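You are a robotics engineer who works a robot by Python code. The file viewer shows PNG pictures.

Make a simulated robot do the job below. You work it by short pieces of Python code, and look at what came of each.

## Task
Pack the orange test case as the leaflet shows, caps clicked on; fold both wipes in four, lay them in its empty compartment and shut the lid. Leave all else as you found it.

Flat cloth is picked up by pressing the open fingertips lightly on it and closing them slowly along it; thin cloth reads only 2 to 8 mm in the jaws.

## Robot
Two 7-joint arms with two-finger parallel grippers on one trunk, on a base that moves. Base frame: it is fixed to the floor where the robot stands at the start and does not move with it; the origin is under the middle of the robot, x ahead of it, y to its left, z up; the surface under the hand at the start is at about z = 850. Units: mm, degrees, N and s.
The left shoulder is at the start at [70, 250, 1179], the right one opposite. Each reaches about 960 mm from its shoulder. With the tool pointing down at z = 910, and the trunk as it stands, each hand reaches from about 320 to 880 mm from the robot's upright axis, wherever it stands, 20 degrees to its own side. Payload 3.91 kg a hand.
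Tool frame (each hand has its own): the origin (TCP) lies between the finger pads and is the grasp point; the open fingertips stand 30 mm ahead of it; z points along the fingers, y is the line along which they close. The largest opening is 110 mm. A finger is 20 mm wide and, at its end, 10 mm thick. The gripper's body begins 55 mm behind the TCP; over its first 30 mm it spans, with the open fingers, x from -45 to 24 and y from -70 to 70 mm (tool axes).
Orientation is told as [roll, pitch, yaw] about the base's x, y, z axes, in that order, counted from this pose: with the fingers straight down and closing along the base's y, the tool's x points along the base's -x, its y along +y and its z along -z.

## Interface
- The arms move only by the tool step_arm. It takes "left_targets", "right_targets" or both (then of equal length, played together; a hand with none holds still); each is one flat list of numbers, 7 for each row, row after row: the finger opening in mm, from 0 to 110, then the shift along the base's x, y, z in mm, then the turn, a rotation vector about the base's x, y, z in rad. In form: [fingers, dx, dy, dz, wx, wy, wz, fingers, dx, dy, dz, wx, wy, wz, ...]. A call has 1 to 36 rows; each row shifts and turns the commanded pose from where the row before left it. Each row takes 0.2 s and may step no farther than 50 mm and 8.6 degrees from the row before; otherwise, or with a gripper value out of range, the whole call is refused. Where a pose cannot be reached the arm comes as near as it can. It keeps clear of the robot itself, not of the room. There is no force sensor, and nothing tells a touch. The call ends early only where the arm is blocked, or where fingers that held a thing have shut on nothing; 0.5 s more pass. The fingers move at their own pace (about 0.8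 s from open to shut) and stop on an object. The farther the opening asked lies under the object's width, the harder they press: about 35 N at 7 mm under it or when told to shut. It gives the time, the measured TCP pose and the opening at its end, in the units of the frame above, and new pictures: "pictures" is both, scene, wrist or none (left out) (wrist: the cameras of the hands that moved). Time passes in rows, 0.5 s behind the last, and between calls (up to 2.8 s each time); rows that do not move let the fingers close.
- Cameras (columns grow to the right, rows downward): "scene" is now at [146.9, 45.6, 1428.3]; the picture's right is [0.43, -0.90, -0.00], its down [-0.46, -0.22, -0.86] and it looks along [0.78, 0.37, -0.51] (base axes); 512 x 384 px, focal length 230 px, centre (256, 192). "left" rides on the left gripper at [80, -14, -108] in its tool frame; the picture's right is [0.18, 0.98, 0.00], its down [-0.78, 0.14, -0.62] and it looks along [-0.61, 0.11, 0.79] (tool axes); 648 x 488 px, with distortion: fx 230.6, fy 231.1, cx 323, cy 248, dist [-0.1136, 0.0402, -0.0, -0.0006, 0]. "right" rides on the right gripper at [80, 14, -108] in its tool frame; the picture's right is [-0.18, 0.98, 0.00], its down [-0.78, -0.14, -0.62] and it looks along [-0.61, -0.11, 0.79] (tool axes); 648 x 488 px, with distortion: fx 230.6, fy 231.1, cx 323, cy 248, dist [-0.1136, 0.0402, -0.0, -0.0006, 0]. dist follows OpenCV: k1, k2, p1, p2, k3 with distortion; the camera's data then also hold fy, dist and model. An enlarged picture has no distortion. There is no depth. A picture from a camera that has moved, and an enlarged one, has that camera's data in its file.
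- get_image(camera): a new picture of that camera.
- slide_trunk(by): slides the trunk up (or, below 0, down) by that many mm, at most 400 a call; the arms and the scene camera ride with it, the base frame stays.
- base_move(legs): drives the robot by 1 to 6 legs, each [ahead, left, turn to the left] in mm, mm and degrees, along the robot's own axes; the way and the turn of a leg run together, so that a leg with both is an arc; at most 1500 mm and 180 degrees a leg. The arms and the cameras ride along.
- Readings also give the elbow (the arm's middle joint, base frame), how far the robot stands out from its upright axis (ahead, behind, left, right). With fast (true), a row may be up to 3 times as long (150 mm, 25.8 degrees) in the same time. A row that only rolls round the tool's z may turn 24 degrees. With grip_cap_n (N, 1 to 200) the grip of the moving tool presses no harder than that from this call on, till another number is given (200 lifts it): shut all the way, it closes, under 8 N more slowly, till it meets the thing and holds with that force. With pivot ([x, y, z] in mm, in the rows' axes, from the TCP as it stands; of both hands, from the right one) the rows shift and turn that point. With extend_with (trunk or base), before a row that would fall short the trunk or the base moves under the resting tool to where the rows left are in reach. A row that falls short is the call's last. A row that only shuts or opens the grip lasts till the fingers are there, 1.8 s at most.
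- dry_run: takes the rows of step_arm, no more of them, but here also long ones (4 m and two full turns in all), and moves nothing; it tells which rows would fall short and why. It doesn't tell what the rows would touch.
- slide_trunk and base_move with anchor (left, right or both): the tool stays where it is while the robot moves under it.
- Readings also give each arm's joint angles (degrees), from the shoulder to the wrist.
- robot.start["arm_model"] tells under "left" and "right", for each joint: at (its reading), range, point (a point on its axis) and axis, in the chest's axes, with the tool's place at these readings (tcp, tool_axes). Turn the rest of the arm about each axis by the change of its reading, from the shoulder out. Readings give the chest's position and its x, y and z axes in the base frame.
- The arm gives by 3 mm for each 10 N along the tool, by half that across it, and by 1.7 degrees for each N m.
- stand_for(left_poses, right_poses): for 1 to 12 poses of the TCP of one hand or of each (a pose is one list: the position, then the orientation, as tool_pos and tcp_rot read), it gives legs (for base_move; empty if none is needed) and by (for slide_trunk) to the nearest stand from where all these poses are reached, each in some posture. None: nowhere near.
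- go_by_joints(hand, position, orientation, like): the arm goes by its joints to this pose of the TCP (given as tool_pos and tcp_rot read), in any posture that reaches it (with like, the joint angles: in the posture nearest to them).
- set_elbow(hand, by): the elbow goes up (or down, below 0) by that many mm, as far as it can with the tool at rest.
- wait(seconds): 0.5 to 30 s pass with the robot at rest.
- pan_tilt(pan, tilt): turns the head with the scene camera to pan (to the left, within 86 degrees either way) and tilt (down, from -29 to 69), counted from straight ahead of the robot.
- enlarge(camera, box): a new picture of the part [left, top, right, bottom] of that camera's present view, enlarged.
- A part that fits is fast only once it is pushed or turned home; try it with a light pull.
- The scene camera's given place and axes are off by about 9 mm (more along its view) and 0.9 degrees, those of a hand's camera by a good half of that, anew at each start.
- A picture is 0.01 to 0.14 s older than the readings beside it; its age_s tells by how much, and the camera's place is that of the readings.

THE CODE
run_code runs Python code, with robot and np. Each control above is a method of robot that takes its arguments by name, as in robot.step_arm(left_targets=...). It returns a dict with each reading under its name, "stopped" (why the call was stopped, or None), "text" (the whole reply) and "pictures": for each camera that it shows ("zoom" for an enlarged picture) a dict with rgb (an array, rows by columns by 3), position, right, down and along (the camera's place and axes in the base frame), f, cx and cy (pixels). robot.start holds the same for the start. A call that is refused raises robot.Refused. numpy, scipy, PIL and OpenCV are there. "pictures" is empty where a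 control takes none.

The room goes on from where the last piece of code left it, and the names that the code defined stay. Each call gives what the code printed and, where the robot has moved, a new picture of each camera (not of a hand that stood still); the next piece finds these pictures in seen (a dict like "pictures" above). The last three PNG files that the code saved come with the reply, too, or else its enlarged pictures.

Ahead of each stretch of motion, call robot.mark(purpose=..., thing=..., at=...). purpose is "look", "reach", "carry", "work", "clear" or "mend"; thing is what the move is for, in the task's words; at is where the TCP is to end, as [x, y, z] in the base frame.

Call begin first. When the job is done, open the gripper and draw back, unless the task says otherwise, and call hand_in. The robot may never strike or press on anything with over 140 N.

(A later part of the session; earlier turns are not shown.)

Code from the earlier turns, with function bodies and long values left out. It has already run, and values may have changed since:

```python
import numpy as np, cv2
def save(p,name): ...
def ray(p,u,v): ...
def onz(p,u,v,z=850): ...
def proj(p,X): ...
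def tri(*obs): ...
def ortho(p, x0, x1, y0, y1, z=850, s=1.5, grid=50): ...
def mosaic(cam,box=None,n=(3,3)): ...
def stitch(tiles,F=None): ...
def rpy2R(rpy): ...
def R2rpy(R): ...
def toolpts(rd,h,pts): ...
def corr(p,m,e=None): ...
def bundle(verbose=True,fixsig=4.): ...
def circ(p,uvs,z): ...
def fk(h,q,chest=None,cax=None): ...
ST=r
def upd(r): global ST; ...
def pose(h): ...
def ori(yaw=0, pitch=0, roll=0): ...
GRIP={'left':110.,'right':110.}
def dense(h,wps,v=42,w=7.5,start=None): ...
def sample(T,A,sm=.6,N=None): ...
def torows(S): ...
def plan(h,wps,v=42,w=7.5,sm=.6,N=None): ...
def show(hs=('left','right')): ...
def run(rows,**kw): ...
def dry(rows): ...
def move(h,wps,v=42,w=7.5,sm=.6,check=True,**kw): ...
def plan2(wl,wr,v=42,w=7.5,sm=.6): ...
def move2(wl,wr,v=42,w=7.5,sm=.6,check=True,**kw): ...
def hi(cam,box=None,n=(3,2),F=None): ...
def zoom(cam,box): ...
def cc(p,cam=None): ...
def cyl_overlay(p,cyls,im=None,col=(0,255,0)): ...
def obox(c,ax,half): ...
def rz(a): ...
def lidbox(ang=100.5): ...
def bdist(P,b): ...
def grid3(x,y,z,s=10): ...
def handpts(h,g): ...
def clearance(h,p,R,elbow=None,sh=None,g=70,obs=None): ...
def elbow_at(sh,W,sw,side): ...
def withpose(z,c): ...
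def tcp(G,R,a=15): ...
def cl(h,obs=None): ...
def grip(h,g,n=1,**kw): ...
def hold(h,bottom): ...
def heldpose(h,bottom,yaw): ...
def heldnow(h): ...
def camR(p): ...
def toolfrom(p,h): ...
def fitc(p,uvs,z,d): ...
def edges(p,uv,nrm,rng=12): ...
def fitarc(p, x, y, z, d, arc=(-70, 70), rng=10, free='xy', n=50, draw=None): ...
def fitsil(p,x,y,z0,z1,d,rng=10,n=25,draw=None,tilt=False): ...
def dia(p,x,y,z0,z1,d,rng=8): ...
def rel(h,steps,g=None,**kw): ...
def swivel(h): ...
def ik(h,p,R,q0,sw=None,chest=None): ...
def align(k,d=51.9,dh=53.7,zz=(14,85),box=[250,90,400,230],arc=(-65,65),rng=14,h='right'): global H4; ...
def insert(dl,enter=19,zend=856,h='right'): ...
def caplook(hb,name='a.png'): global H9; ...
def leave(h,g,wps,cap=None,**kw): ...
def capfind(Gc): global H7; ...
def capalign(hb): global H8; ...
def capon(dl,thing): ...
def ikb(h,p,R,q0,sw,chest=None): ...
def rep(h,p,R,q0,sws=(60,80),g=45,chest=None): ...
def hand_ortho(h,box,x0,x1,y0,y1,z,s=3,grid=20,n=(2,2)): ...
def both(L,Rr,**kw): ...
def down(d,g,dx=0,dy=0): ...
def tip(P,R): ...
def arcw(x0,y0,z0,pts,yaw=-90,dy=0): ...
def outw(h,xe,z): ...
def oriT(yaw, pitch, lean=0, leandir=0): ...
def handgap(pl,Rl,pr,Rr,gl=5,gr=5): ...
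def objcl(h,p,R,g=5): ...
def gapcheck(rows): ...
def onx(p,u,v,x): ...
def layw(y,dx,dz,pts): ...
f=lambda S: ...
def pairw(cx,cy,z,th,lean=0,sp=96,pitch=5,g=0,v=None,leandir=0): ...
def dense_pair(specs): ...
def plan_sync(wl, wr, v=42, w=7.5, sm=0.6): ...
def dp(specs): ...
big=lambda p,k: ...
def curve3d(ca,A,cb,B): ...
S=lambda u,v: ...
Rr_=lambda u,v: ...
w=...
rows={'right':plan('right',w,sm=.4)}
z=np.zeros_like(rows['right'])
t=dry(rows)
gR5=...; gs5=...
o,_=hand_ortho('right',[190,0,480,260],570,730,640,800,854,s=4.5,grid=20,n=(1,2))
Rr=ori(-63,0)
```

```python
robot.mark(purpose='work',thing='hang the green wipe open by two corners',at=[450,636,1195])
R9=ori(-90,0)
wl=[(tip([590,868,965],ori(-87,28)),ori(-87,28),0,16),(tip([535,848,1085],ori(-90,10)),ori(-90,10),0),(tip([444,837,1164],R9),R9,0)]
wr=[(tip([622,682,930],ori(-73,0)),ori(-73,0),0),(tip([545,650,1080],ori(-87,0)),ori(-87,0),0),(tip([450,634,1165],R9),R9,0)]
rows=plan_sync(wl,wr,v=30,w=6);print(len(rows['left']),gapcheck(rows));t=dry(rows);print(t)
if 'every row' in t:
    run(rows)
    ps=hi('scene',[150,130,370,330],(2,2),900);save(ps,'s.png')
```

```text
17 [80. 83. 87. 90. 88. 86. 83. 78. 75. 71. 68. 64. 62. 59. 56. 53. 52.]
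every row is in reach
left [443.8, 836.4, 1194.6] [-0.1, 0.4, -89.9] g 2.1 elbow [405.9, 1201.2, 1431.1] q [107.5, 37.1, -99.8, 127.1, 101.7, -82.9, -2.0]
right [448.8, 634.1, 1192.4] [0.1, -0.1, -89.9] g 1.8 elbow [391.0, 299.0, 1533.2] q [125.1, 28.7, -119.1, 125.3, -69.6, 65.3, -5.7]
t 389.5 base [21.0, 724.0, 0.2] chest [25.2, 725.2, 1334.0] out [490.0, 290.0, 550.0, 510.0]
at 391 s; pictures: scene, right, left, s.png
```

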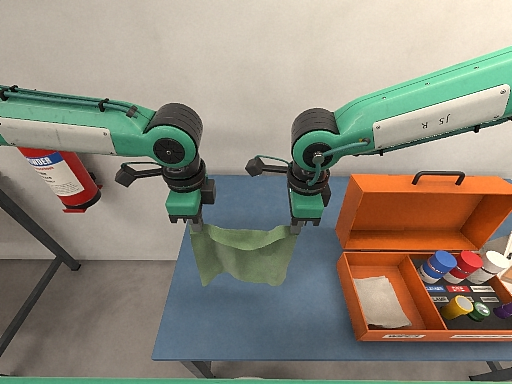

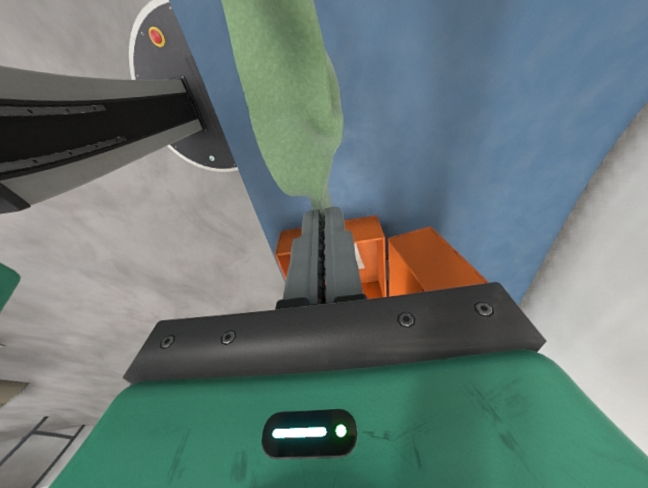

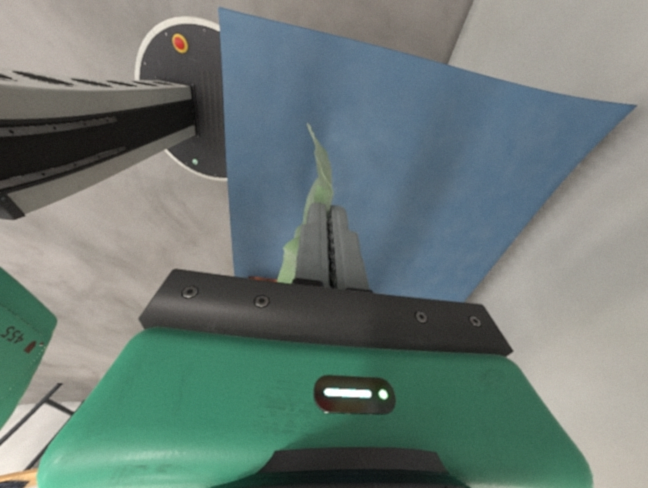

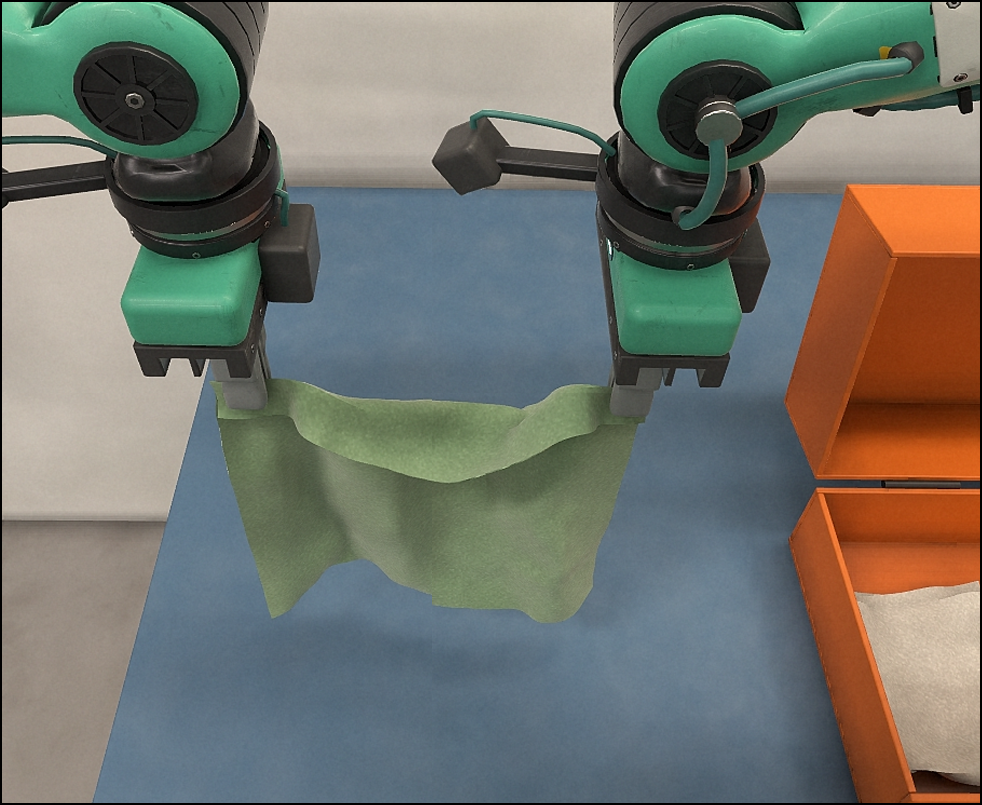

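```python
gs6=zoom('scene',[175,200,315,305]);gL6=zoom('left',[250,100,400,213]);gR6=zoom('right',[190,0,470,215])
save(cv2.resize(gs6['rgb'],None,fx=2,fy=2,interpolation=cv2.INTER_CUBIC),'a.png');save(np.hstack([gL6['rgb'],gR6['rgb']]),'b.png')
```

```text
at 391 s; pictures: a.png, b.png
```

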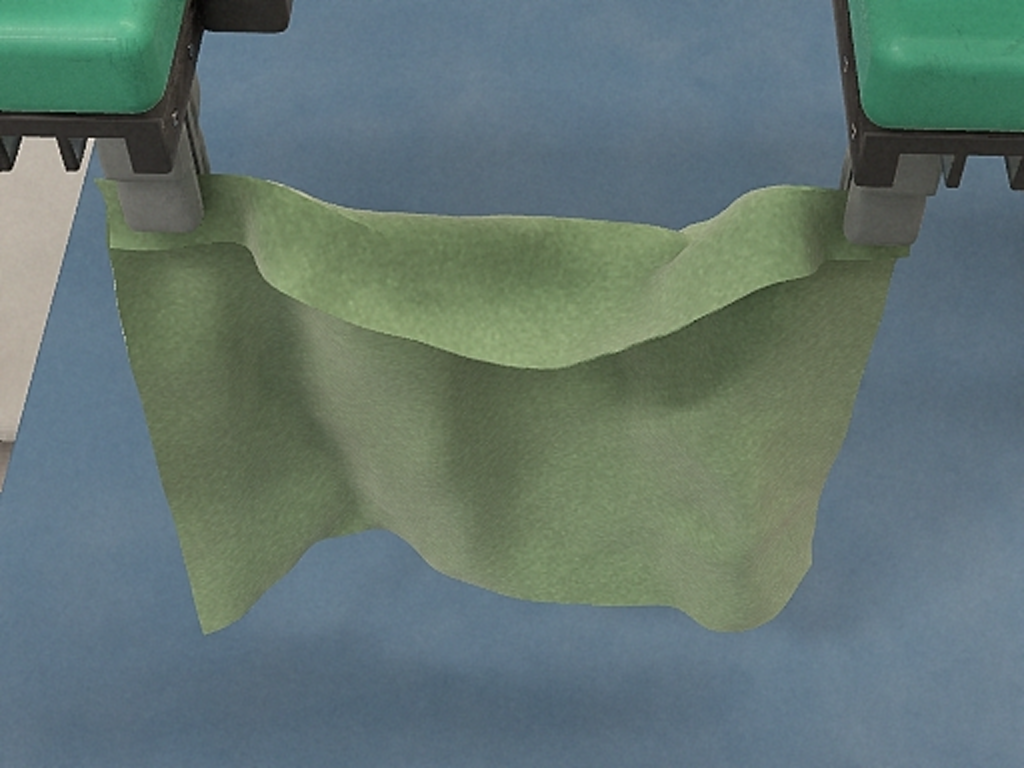

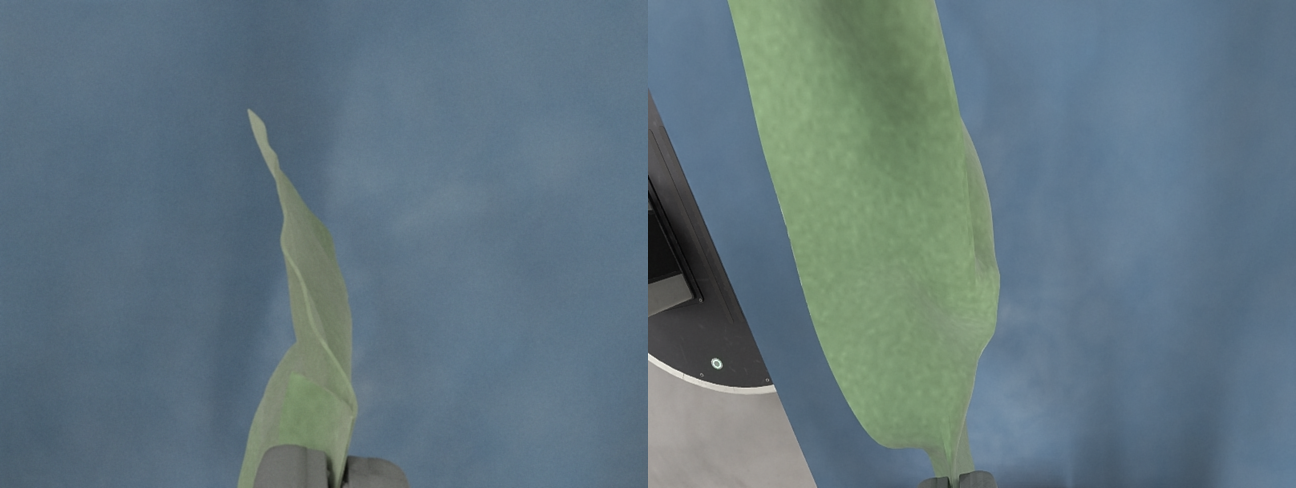

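```python
cs,cl_,cr=cc(gs6),cc(gL6),cc(gR6)
print('D',tri((cs,205/2,634/2),(cl_,248,109)),'A',tri((cs,109/2,247/2),(cl_,290,375)))
top=[(109,247),(160,250),(240,243),(270,280),(330,318),(420,340),(500,363),(545,368),(610,354),(700,320),(770,285),(822,262),(870,258),(908,256)]
TR=np.array([(730,0),(752,100),(778,195),(800,280),(820,350),(850,410),(880,442),(930,450)])-[648,0]
for q in curve3d(cs,np.array(top[6:12])/2,cr,TR):print(q)
P=np.array([onx(cs,u/2,v/2,x) for (u,v),x in zip(top,[444,444,442,430,422,416,413,413,415,420,428,443,446,446])]);print(P.round(0),np.linalg.norm(np.diff(P,axis=0),axis=1).sum())
print([onx(cs,u/2,v/2,450).round(0) for u,v in [(380,530),(520,600),(735,632),(810,560),(520,217),(100,181)]])
```

```text
D (array([417.7, 856.2, 941.2]), [1.0, 1.0]) A (array([ 434.4,  854.9, 1160.5]), [0.7, 0.7])
([418.5, 743.5, 1130.0], 0.1)
([417.1, 730.4, 1130.2], 0.1)
([417.8, 711.9, 1137.2], 0.1)
([420.3, 687.1, 1151.6], 0.1)
([425.7, 668.0, 1161.5], 0.1)
([438.3, 651.5, 1155.0], 0.0)
[[ 444.  859. 1148.]
 [ 444.  844. 1147.]
 [ 442.  819. 1154.]
 [ 430.  809. 1153.]
 [ 422.  792. 1147.]
 [ 416.  766. 1146.]
 [ 413.  743. 1139.]
 [ 413.  730. 1137.]
 [ 415.  712. 1142.]
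 [ 420.  687. 1152.]
 [ 428.  667. 1158.]
 [ 443.  650. 1148.]
 [ 446.  636. 1146.]
 [ 446.  625. 1148.]] 259.3975655545726
[array([450., 793., 961.]), array([450., 741., 903.]), array([450., 654., 877.]), array([450., 630., 943.]), array([ 450.,  739., 1158.]), array([ 450.,  858., 1171.])]
at 391 s; pictures: none, as the robot has not moved
```

```python
def twow(pts,yl=844.,yr=626.):
    L=[];Rw=[]
    for p in pts:
        x,z,roll=p[:3];R=ori(-90,0,roll);e=tuple(p[3:])
        L.append((tip([x-6,yl,z-2],R),R,0,*e));Rw.append((tip([x,yr,z],R),R,0,*e))
    return L,Rw
print(ori(-90,0,20)[:,2])
robot.mark(purpose='work',thing='lay the lower half of the green wipe',at=[445,626,1085])
rows=plan_sync(*twow([(385,1125,0,16),(380,1085,0,14),(392,1066,0,12),(445,1052,0,14)]),v=20,w=6);t=dry(rows);print(len(rows['left']),t)
if 'every row' in t:
    run(rows)
    gs7=zoom('scene',[175,220,315,325]);save(cv2.resize(gs7['rgb'],None,fx=2,fy=2,interpolation=cv2.INTER_CUBIC),'a.png')
```

```text
[ 0.34  0.   -0.94]
15 every row is in reach
left [439.1, 844.1, 1079.4] [0.3, -0.3, -90.0] g 2.1 elbow [417.9, 1201.0, 1373.1] q [97.8, 37.0, -109.7, 128.4, 85.0, -74.1, 1.0]
right [445.4, 626.0, 1082.1] [0.0, -0.1, -90.0] g 1.8 elbow [429.0, 319.0, 1481.2] q [115.3, 25.4, -128.1, 126.1, -85.5, 55.9, 1.8]
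t 393.9 base [21.0, 724.0, 0.2] chest [25.7, 725.2, 1334.1] out [480.0, 290.0, 560.0, 490.0]
at 394 s; pictures: scene, right, left, a.png
```

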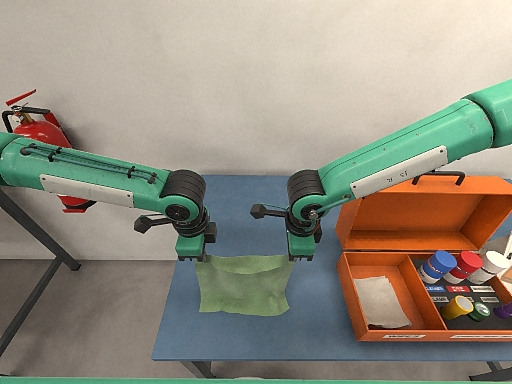

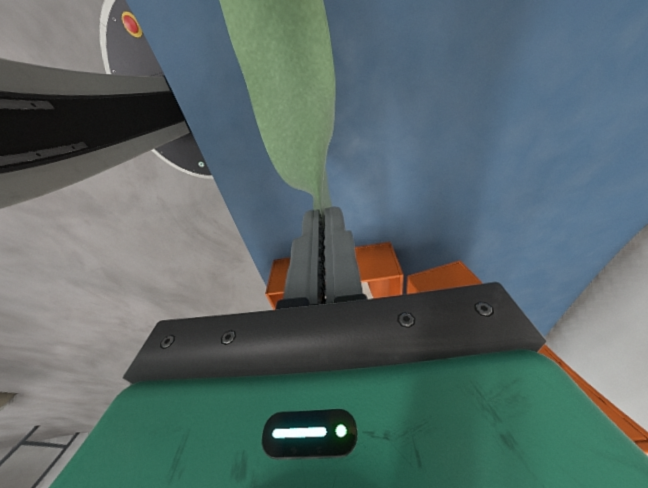

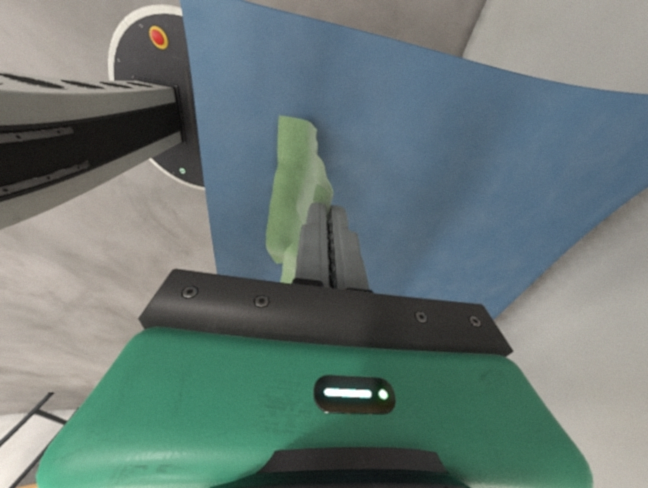

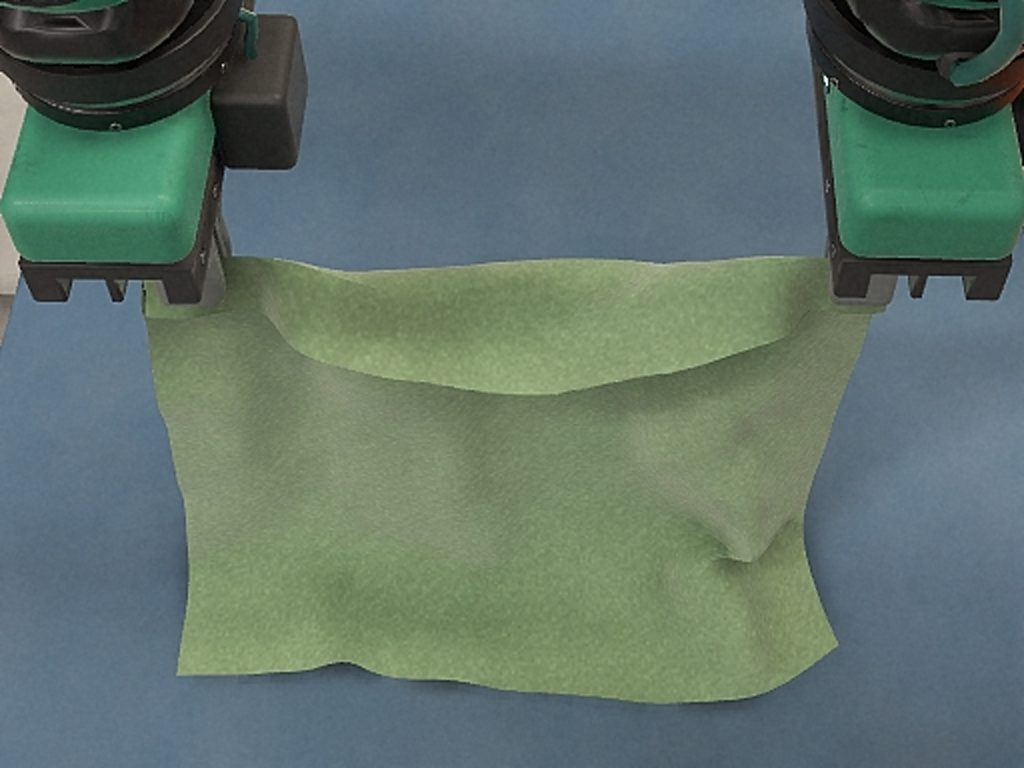

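```python
cs=cc(gs7);print([onz(cs,u/2,v/2,854).round(0) for u,v in [(178,676),(520,690),(690,703),(838,645)]])
rows=plan_sync(*twow([(505,995,0),(556,932,0)],yl=845,yr=625),v=20,w=6);t=dry(rows);print(len(rows['left']),t)
R9=ori(-90,0);rep('right',tip([556,625,932],R9),R9,ST['right_joint angles'],sws=(swivel('right'),60,70),g=5)
if 'every row' in t:
    robot.mark(purpose='work',thing='lay the lower half of the green wipe',at=[556,625,962])
    run(rows);cl('right')
    gs7=zoom('scene',[175,215,315,320]);save(cv2.resize(gs7['rgb'],None,fx=2,fy=2,interpolation=cv2.INTER_CUBIC),'a.png')
    o,_=hand_ortho('left',[130,80,450,290],360,600,700,900,852,s=3,grid=20,n=(2,1));o2=ortho(cc(gs7),360,600,570,900,z=854,s=3,grid=20);save(np.hstack([o,o2]),'o.png')
```

```text
[array([382., 872., 854.]), array([379., 739., 854.]), array([375., 673., 854.]), array([397., 614., 854.])]
10 every row is in reach
right [556, 625, 962] ((130, 'lidL'), 'wrist') sw56 [99, 20, -131, 101, -88, 51, -12] cl 80 | sw60 [97, 22, -128, 101, -90, 54, -12] cl 75 | sw70 [90, 26, -118, 101, -95, 62, -13] cl 62
left [549.4, 845.5, 960.4] [0.0, 0.1, -90.0] g 2.1 elbow [440.8, 1165.9, 1307.0] q [86.8, 31.0, -113.9, 104.0, 80.1, -66.0, -14.4]
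right [555.9, 625.2, 961.8] [0.0, 0.1, -90.0] g 1.8 elbow [463.0, 329.9, 1361.1] q [95.9, 23.7, -125.9, 102.1, -91.9, 55.9, -12.6]
t 396.5 base [21.0, 724.0, 0.2] chest [26.4, 725.1, 1334.2] out [590.0, 290.0, 520.0, 480.0]
clear {'fing': (80, 'table'), 'body': (132, 'lidL'), 'cam': (202, 'table'), 'wrist': (130, 'lidL'), 'fore': (72, 'lidtop'), 'elbow': (95, 'lidtop'), 'upper': (160, 'handle')}
at 397 s; pictures: scene, right, left, a.png, o.png
```

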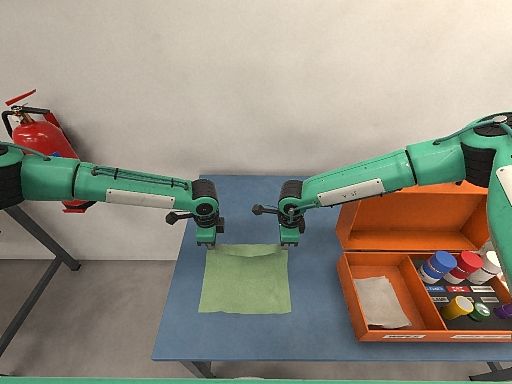

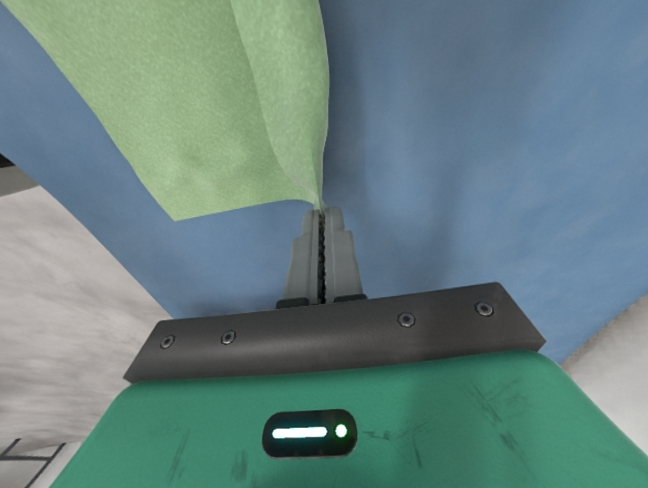

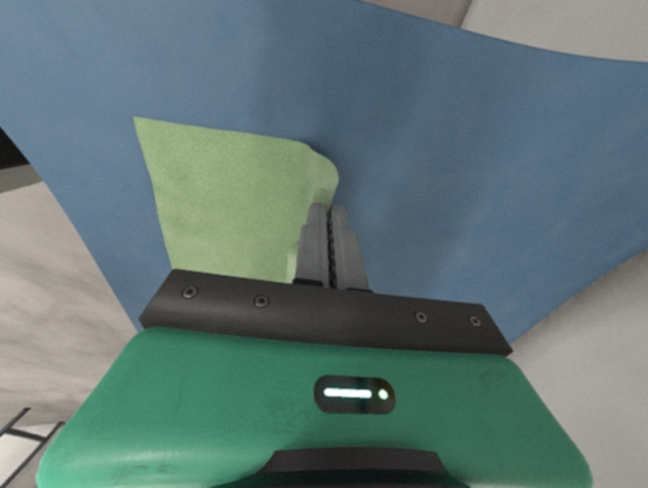

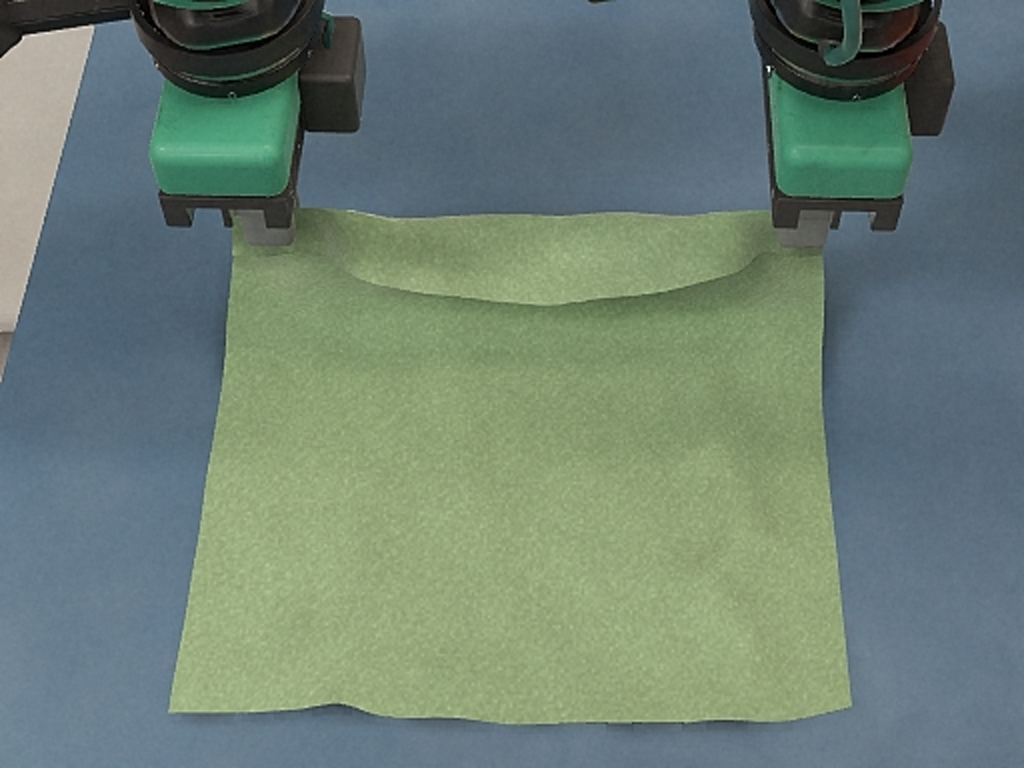

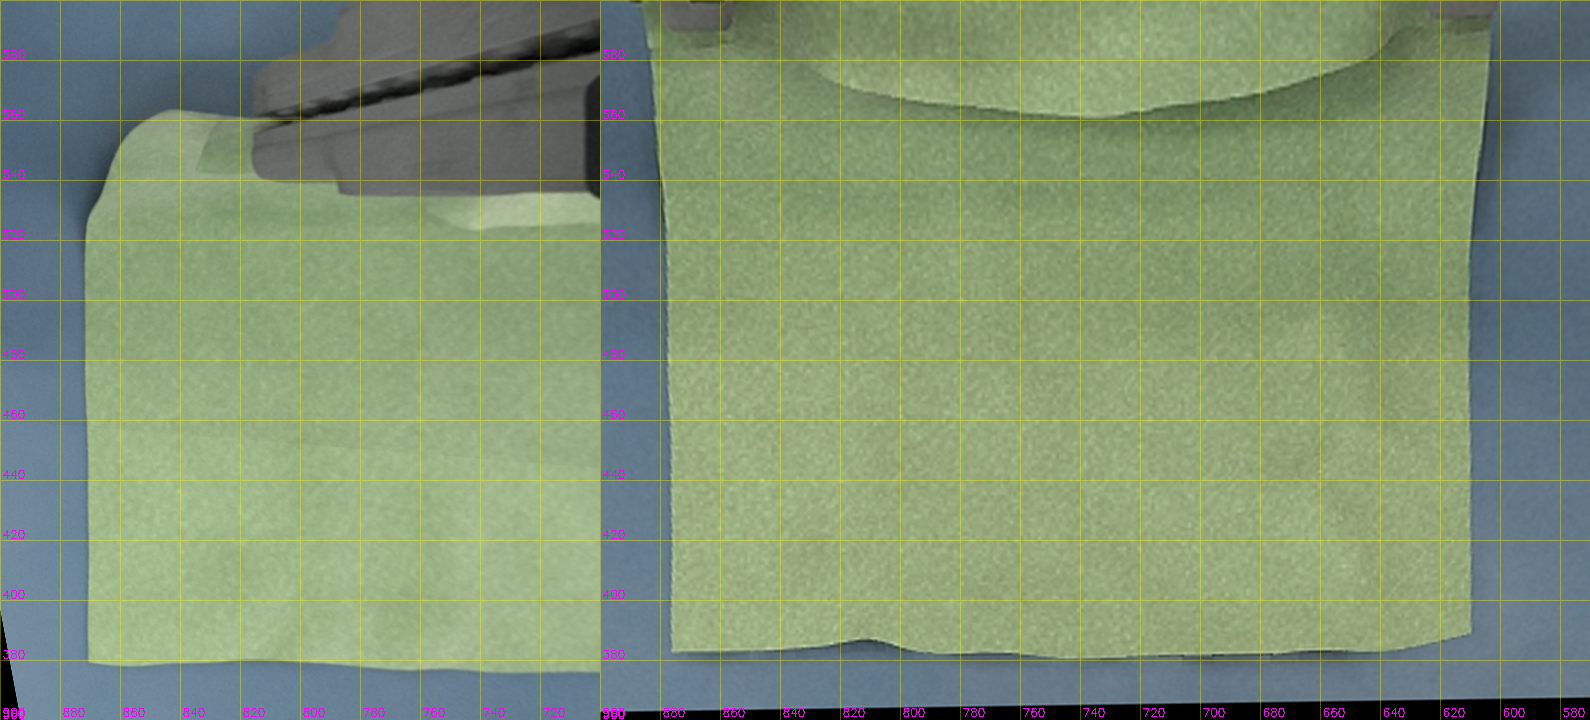

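```python
def twow2(pts):
    L=[];Rw=[]
    for p in pts:
        x,z,roll,dxl,yl,yr=p[:6];R=ori(-90,0,roll);e=tuple(p[6:])
        L.append((tip([x+dxl,yl,z-2],R),R,0,*e));Rw.append((tip([x,yr,z],R),R,0,*e))
    return L,Rw
pts=[(538,948,-3,-6,847,625),(503,948,-8,-7,849,624.5),(466,927,-13,-9,850,624),(435,899,-17,-12,851,624),(421,882,-15,-14,851,624,12),(421,860,-5,-14,851,624,9)]
rows=plan_sync(*twow2(pts),v=18,w=6,sm=.5);t=dry(rows);print(len(rows['left']),t)
if 'every row' in t:
    robot.mark(purpose='work',thing='fold the green wipe in half',at=[423,624,890])
    run(rows)
    gs7=zoom('scene',[180,240,310,338]);save(cv2.resize(gs7['rgb'],None,fx=2,fy=2,interpolation=cv2.INTER_CUBIC),'a.png')
    a=zoom('left',[230,110,520,328]);b=zoom('right',[170,40,520,303]);save(np.hstack([a['rgb'],b['rgb']]),'z.png')
```

```text
14 every row is in reach
left [410.7, 850.9, 887.3] [-5.3, -0.1, -90.0] g 1.8 elbow [426.9, 1177.0, 1255.1] q [78.4, 32.6, -120.7, 116.7, 67.7, -62.7, 1.0]
right [423.2, 623.8, 890.4] [-5.1, -0.1, -89.9] g 1.8 elbow [454.1, 313.2, 1283.0] q [83.7, 26.3, -125.7, 114.1, -108.1, 58.0, 3.5]
t 400.6 base [21.0, 724.0, 0.2] chest [25.5, 725.1, 1334.1] out [510.0, 290.0, 530.0, 490.0]
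at 401 s; pictures: scene, right, left, a.png, z.png
```

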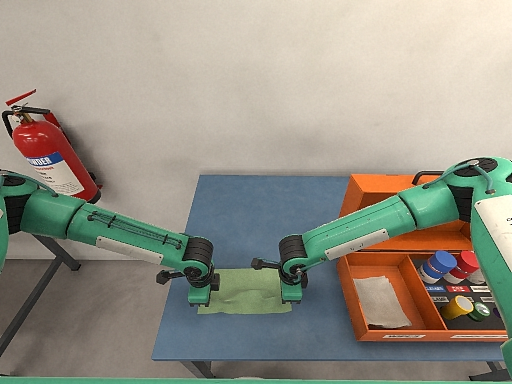

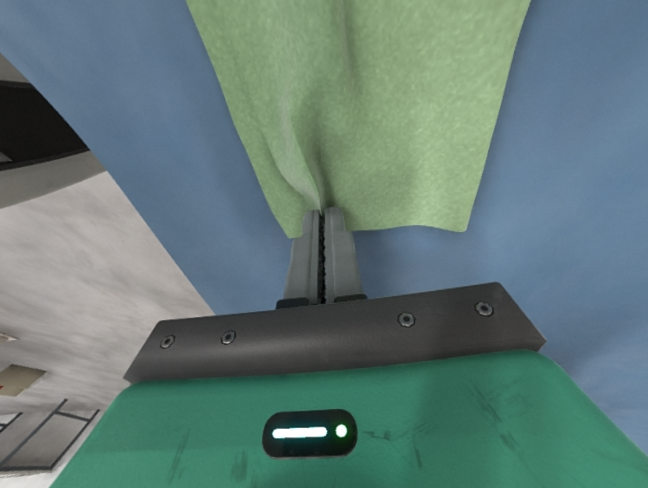

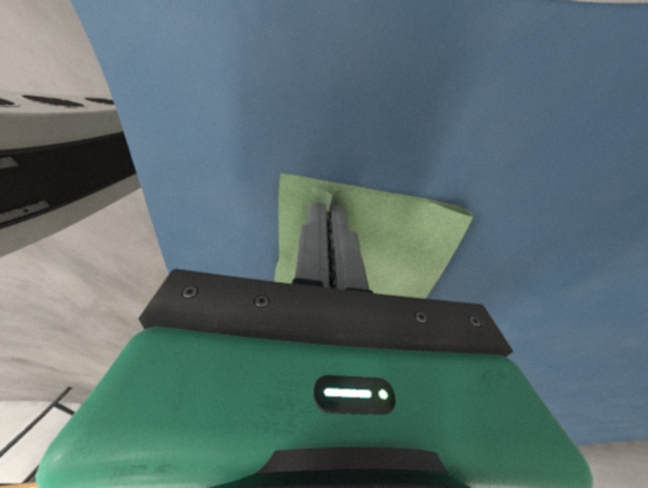

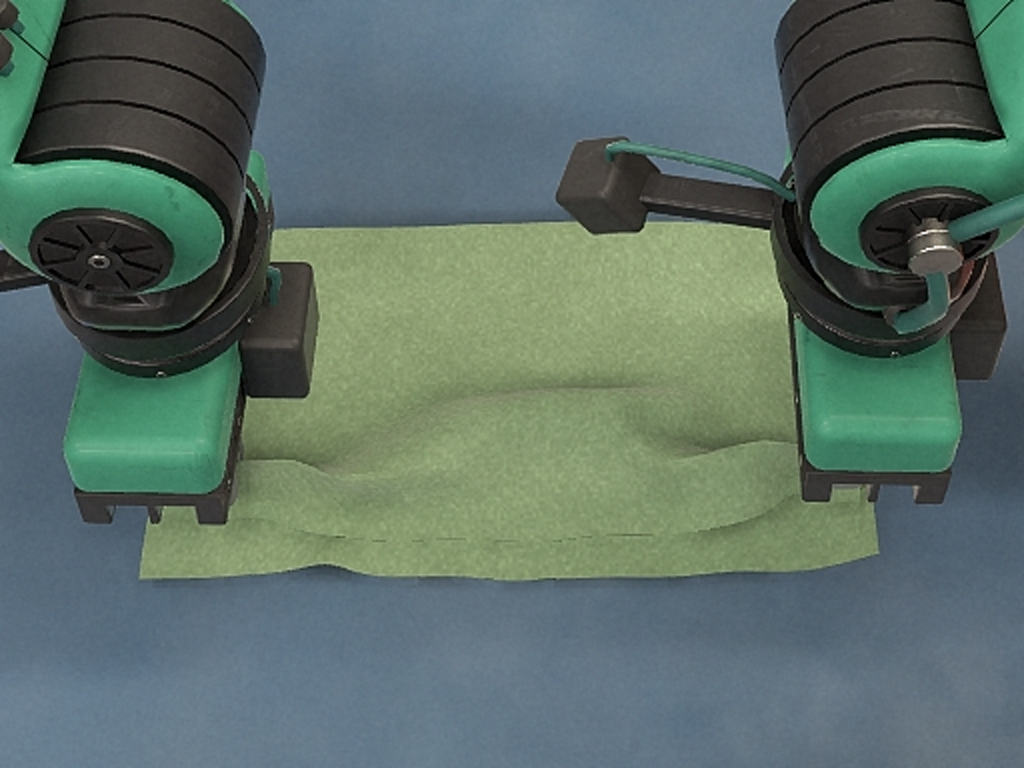

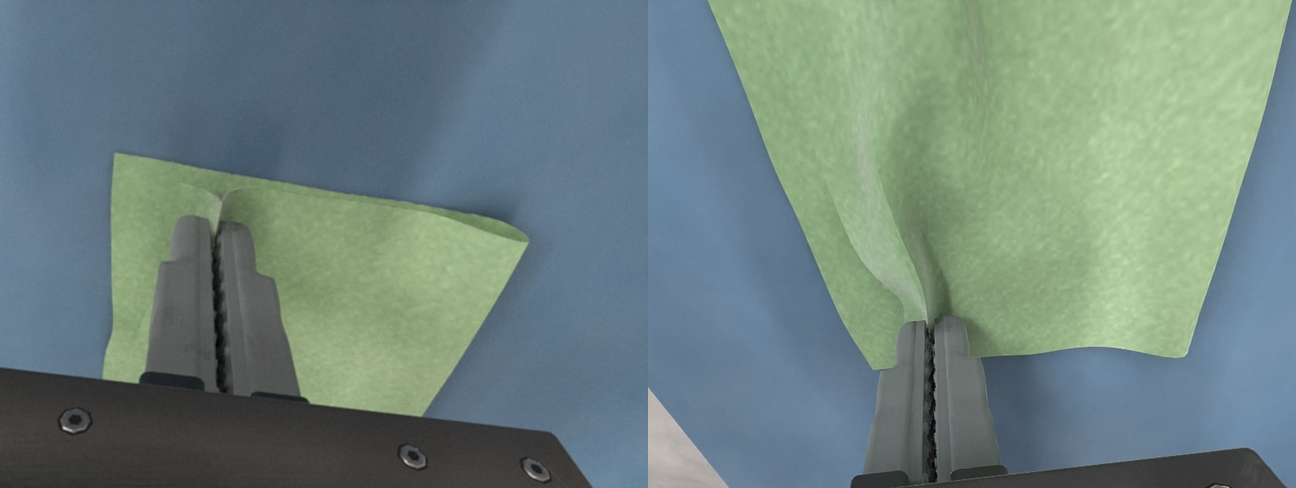

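```python
both([[0,-3,.6,1.2],[0,-4,.6,-.7]],[[0,-3,0,1],[0,-4.5,0,-1.5]])
robot.mark(purpose='clear',thing='green wipe, folded in half',at=[416,624,920])
GRIP['left']=GRIP['right']=40
Rl=ori(180,5);Rr=ori(0,5);pl_,Rl0=pose('left');pr_,Rr0=pose('right')
wl=[(pl_+[0,0,30],Rl0,40,14),([470,850,935],ori(-130,2),55),([497,800,940],ori(-168,4),72),(tip([494,738.5,903],Rl),Rl,80)]
wr=[(pr_+[0,0,30],Rr0,40,14),([400,632,935],ori(-50,2),55),([394,680,940],ori(-12,4),72),(tip([402,743,905],Rr),Rr,80)]
rows=plan_sync(wl,wr,v=32,w=7.5);rows={h:np.vstack([[[40,0,0,0,0,0,0]],rows[h]]) for h in rows}
print(len(rows['left']),gapcheck(rows));t=dry(rows);print(t)
if 'every row' in t and gapcheck(rows).min()>=15:
    run({h:rows[h][:4] for h in rows})
    robot.mark(purpose='reach',thing='middle of the folded green wipe',at=[399,743,935])
    run({h:rows[h][4:] for h in rows})
    ol,_=hand_ortho('left',[120,90,520,300],350,550,580,900,853,s=2.4,grid=20,n=(2,1));o2,_=hand_ortho('right',[120,90,520,300],350,550,580,900,856,s=2.4,grid=20,n=(2,1));save(np.hstack([ol,o2]),'o.png')
```

```text
left [403.6, 852.4, 887.7] [-5.3, -0.1, -90.0] g 1.8 elbow [424.9, 1178.9, 1253.9] q [78.2, 33.0, -120.9, 117.8, 66.8, -62.9, 1.9]
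right [415.6, 624.2, 889.5] [-5.1, -0.1, -89.9] g 1.8 elbow [453.0, 312.9, 1279.9] q [83.4, 26.2, -125.9, 115.0, -109.1, 58.2, 4.8]
t 401.5 base [21.0, 724.0, 0.2] chest [25.4, 725.1, 1334.1] out [510.0, 290.0, 540.0, 490.0]
Traceback (most recent call last):
  File "code146", line 7, in <module>
    rows=plan_sync(wl,wr,v=32,w=7.5);rows={h:np.vstack([[[40,0,0,0,0,0,0]],rows[h]]) for h in rows}
  File "code114", line 15, in plan_sync
    da=np.linalg.norm(a[0]-pl);db=np.linalg.norm(b[0]-pr)
                      ~~~~^~~
TypeError: unsupported operand type(s) for -: 'list' and 'list'
at 401 s; pictures: scene, right, left
```

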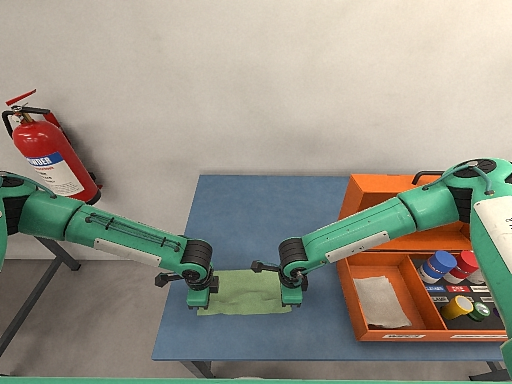

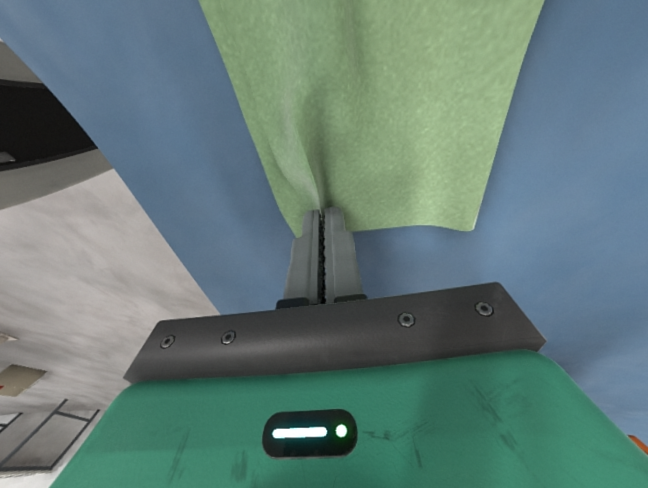

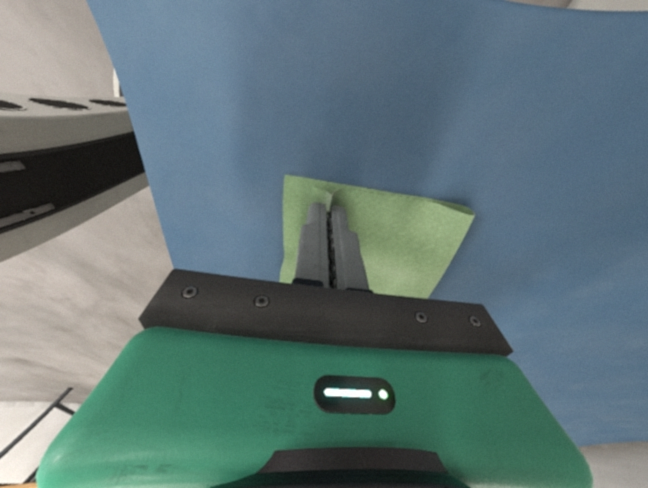

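```python
robot.mark(purpose='clear',thing='green wipe, folded in half',at=[416,624,895])
both([[40,0,0,1.5],[40,0,0,2]],[[40,0,0,1.5],[40,0,0,2]])
a=zoom('left',[250,140,410,260]);b=zoom('right',[240,140,400,260]);save(np.hstack([a['rgb'],b['rgb']]),'z.png')
gs7=zoom('scene',[180,240,310,338]);save(cv2.resize(gs7['rgb'],None,fx=2,fy=2,interpolation=cv2.INTER_CUBIC),'a.png')
```

```text
left [403.1, 852.8, 891.5] [-4.9, -0.1, -90.0] g 39.9 elbow [425.1, 1180.2, 1256.0] q [78.5, 33.2, -120.9, 118.5, 66.4, -63.2, 2.4]
right [415.6, 623.6, 892.7] [-5.1, -0.1, -89.9] g 39.9 elbow [453.0, 312.1, 1283.0] q [83.7, 26.5, -125.7, 115.4, -108.8, 58.4, 4.7]
t 402.2 base [21.0, 724.0, 0.2] chest [25.5, 725.2, 1334.1] out [510.0, 290.0, 540.0, 500.0]
at 402 s; pictures: scene, right, left, z.png, a.png
```

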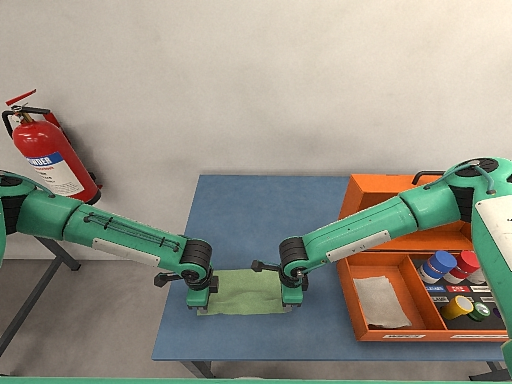

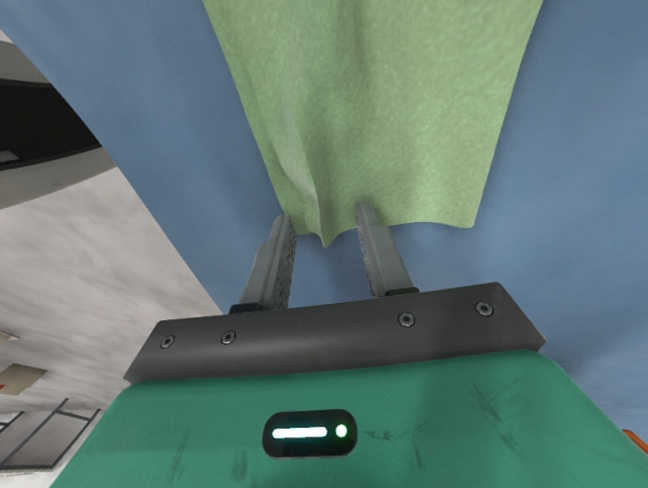

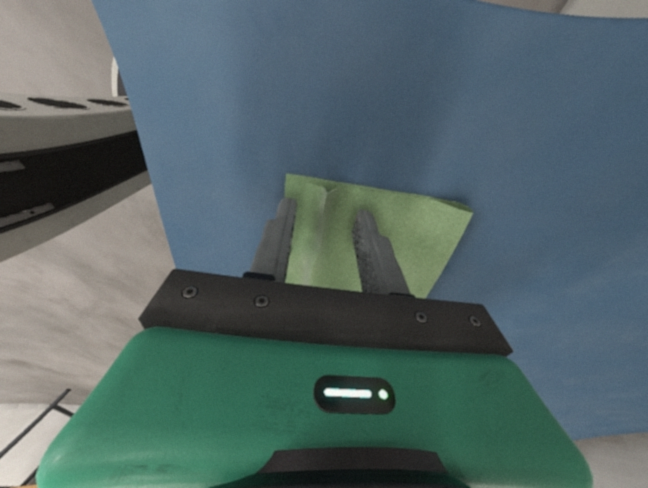

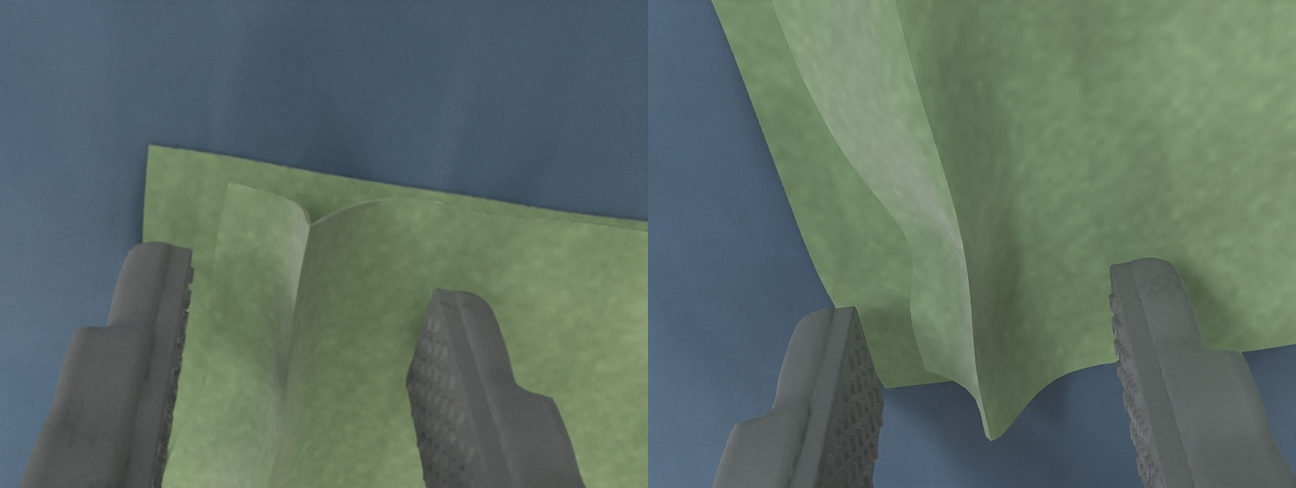

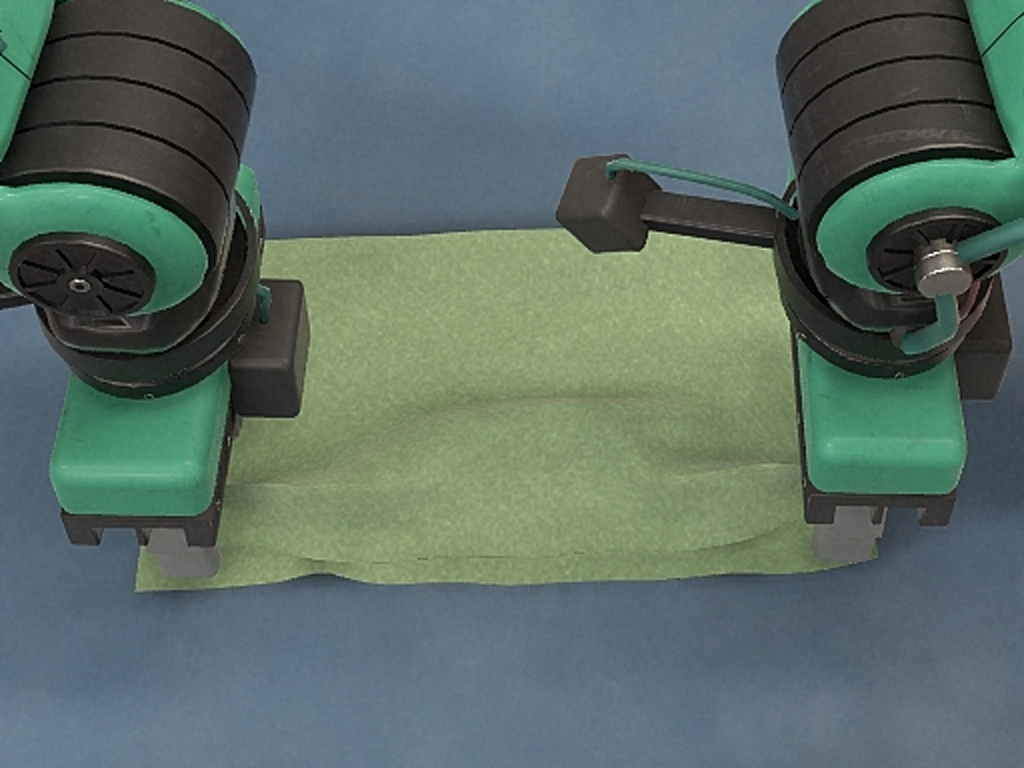

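```python
A_=lambda *a:np.array(a,float)
Rl=ori(180,5);Rr=ori(0,5);pl_,Rl0=pose('left');pr_,Rr0=pose('right')
wl=[(pl_+[0,0,26],Rl0,40,14),(A_(470,850,935),ori(-130,2),55),(A_(497,800,940),ori(-168,4),72),(tip([492,738.5,903],Rl),Rl,80)]
wr=[(pr_+[0,0,26],Rr0,40,14),(A_(400,632,935),ori(-50,2),55),(A_(394,680,940),ori(-12,4),72),(tip([400,743,905],Rr),Rr,80)]
rows=plan_sync(wl,wr,v=32,w=7.5)
print(len(rows['left']),gapcheck(rows));t=dry(rows);print(t)
if 'every row' in t and gapcheck(rows).min()>=15:
    robot.mark(purpose='reach',thing='middle of the folded green wipe',at=[397,743,935])
    run(rows)
    ol,_=hand_ortho('left',[120,90,520,300],350,550,580,900,853,s=2.4,grid=20,n=(2,1));o2,_=hand_ortho('right',[120,90,520,300],350,550,580,900,856,s=2.4,grid=20,n=(2,1));save(np.hstack([ol,o2]),'o.png')
```

```text
16 [78. 78. 72. 65. 65. 74. 89. 92. 82. 66. 47. 27. 20. 15. 17. 22.]
every row is in reach
left [495.0, 737.7, 933.2] [-0.1, -5.0, 179.9] g 81.0 elbow [480.1, 1058.9, 1305.9] q [87.4, 14.5, -119.3, 100.5, 86.6, -61.5, -93.9]
right [397.9, 743.8, 935.0] [0.0, -4.9, -0.2] g 78.6 elbow [491.2, 464.9, 1343.0] q [93.0, 3.7, -128.0, 115.8, -111.0, 57.4, -60.7]
t 406.0 base [21.0, 724.0, 0.2] chest [25.9, 725.2, 1333.4] out [600.0, 290.0, 410.0, 340.0]
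at 406 s; pictures: scene, right, left, o.png
```

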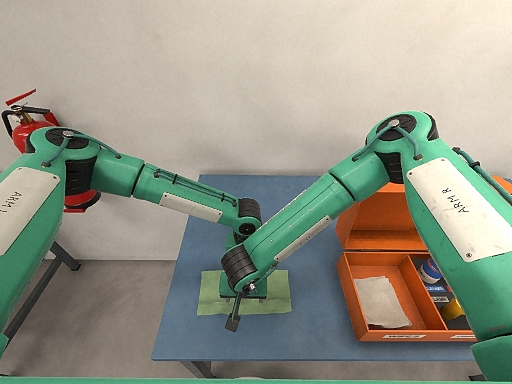

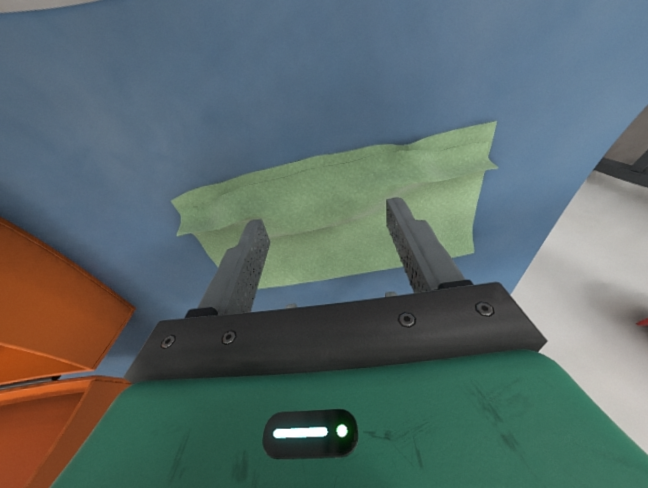

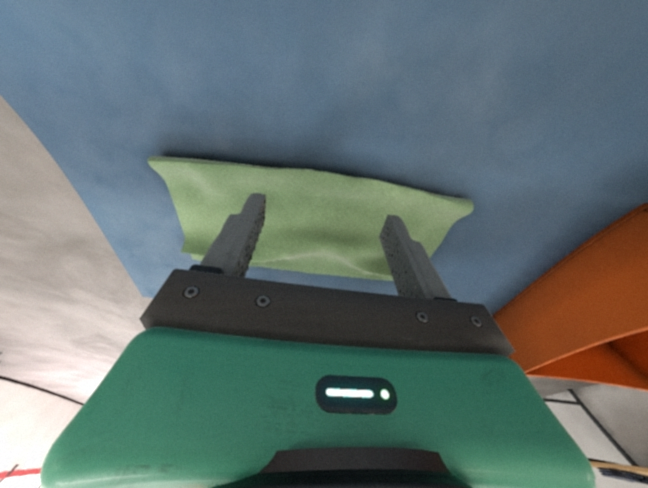

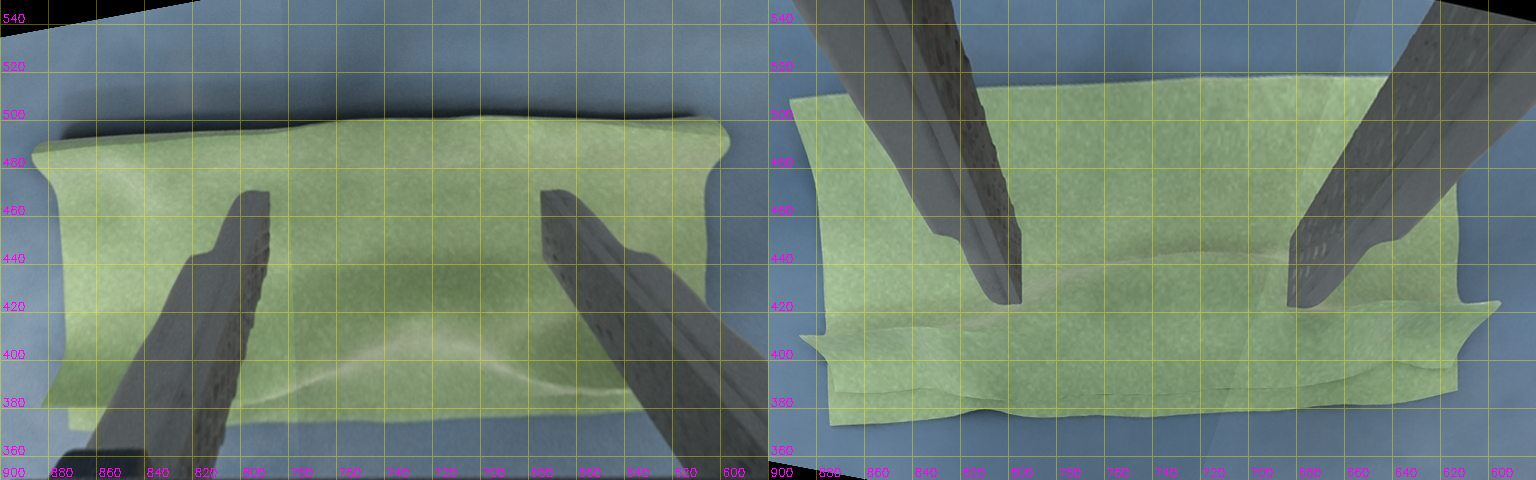

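```python
robot.mark(purpose='reach',thing='middle of the folded green wipe',at=[396,744,884])
pl_,_=pose('left');pr_,_=pose('right')
L=down(pl_[2]-878.3,80,-4.2,2.6);Rr=down(pr_[2]-879.7,80,-1.7,0)
f=lambda S:np.array([[*s,0,0,0] for s in S],float)
print(gapcheck({'left':f(L),'right':f(Rr)}))
both(L,Rr)
robot.mark(purpose='work',thing='pinch both layers of the green wipe',at=[396,744,884])
S=[[g,0,0,0] for g in (64,48,34)]
both(S,S)
a=zoom('right',[250,160,398,271]);b=zoom('left',[252,150,402,263])
save(np.hstack([a['rgb'],b['rgb']]),'z.png')
```

```text
[20. 19. 19. 19. 19.]
left [490.2, 740.0, 882.7] [0.3, -4.6, 179.9] g 77.7 elbow [478.0, 1051.9, 1274.1] q [82.6, 13.3, -121.9, 96.7, 82.5, -57.8, -93.9]
right [395.9, 743.5, 884.3] [0.0, -5.0, -0.2] g 78.6 elbow [487.8, 461.0, 1287.0] q [84.9, 4.4, -128.8, 110.9, -117.2, 58.5, -61.8]
t 408.0 base [21.0, 724.0, 0.2] chest [23.7, 725.1, 1334.5] out [590.0, 290.0, 400.0, 350.0]
left [490.9, 739.3, 882.4] [0.2, -4.7, 179.8] g 33.6 elbow [478.2, 1050.0, 1273.9] q [82.6, 13.2, -121.9, 96.6, 82.6, -58.0, -94.0]
right [395.9, 743.5, 884.4] [0.1, -5.2, 0.1] g 32.7 elbow [487.8, 461.0, 1287.0] q [84.9, 4.4, -128.8, 111.1, -117.6, 58.5, -61.7]
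t 410.2 base [21.0, 724.0, 0.2] chest [24.2, 725.1, 1334.7] out [590.0, 290.0, 400.0, 350.0]
at 410 s; pictures: scene, right, left, z.png
```

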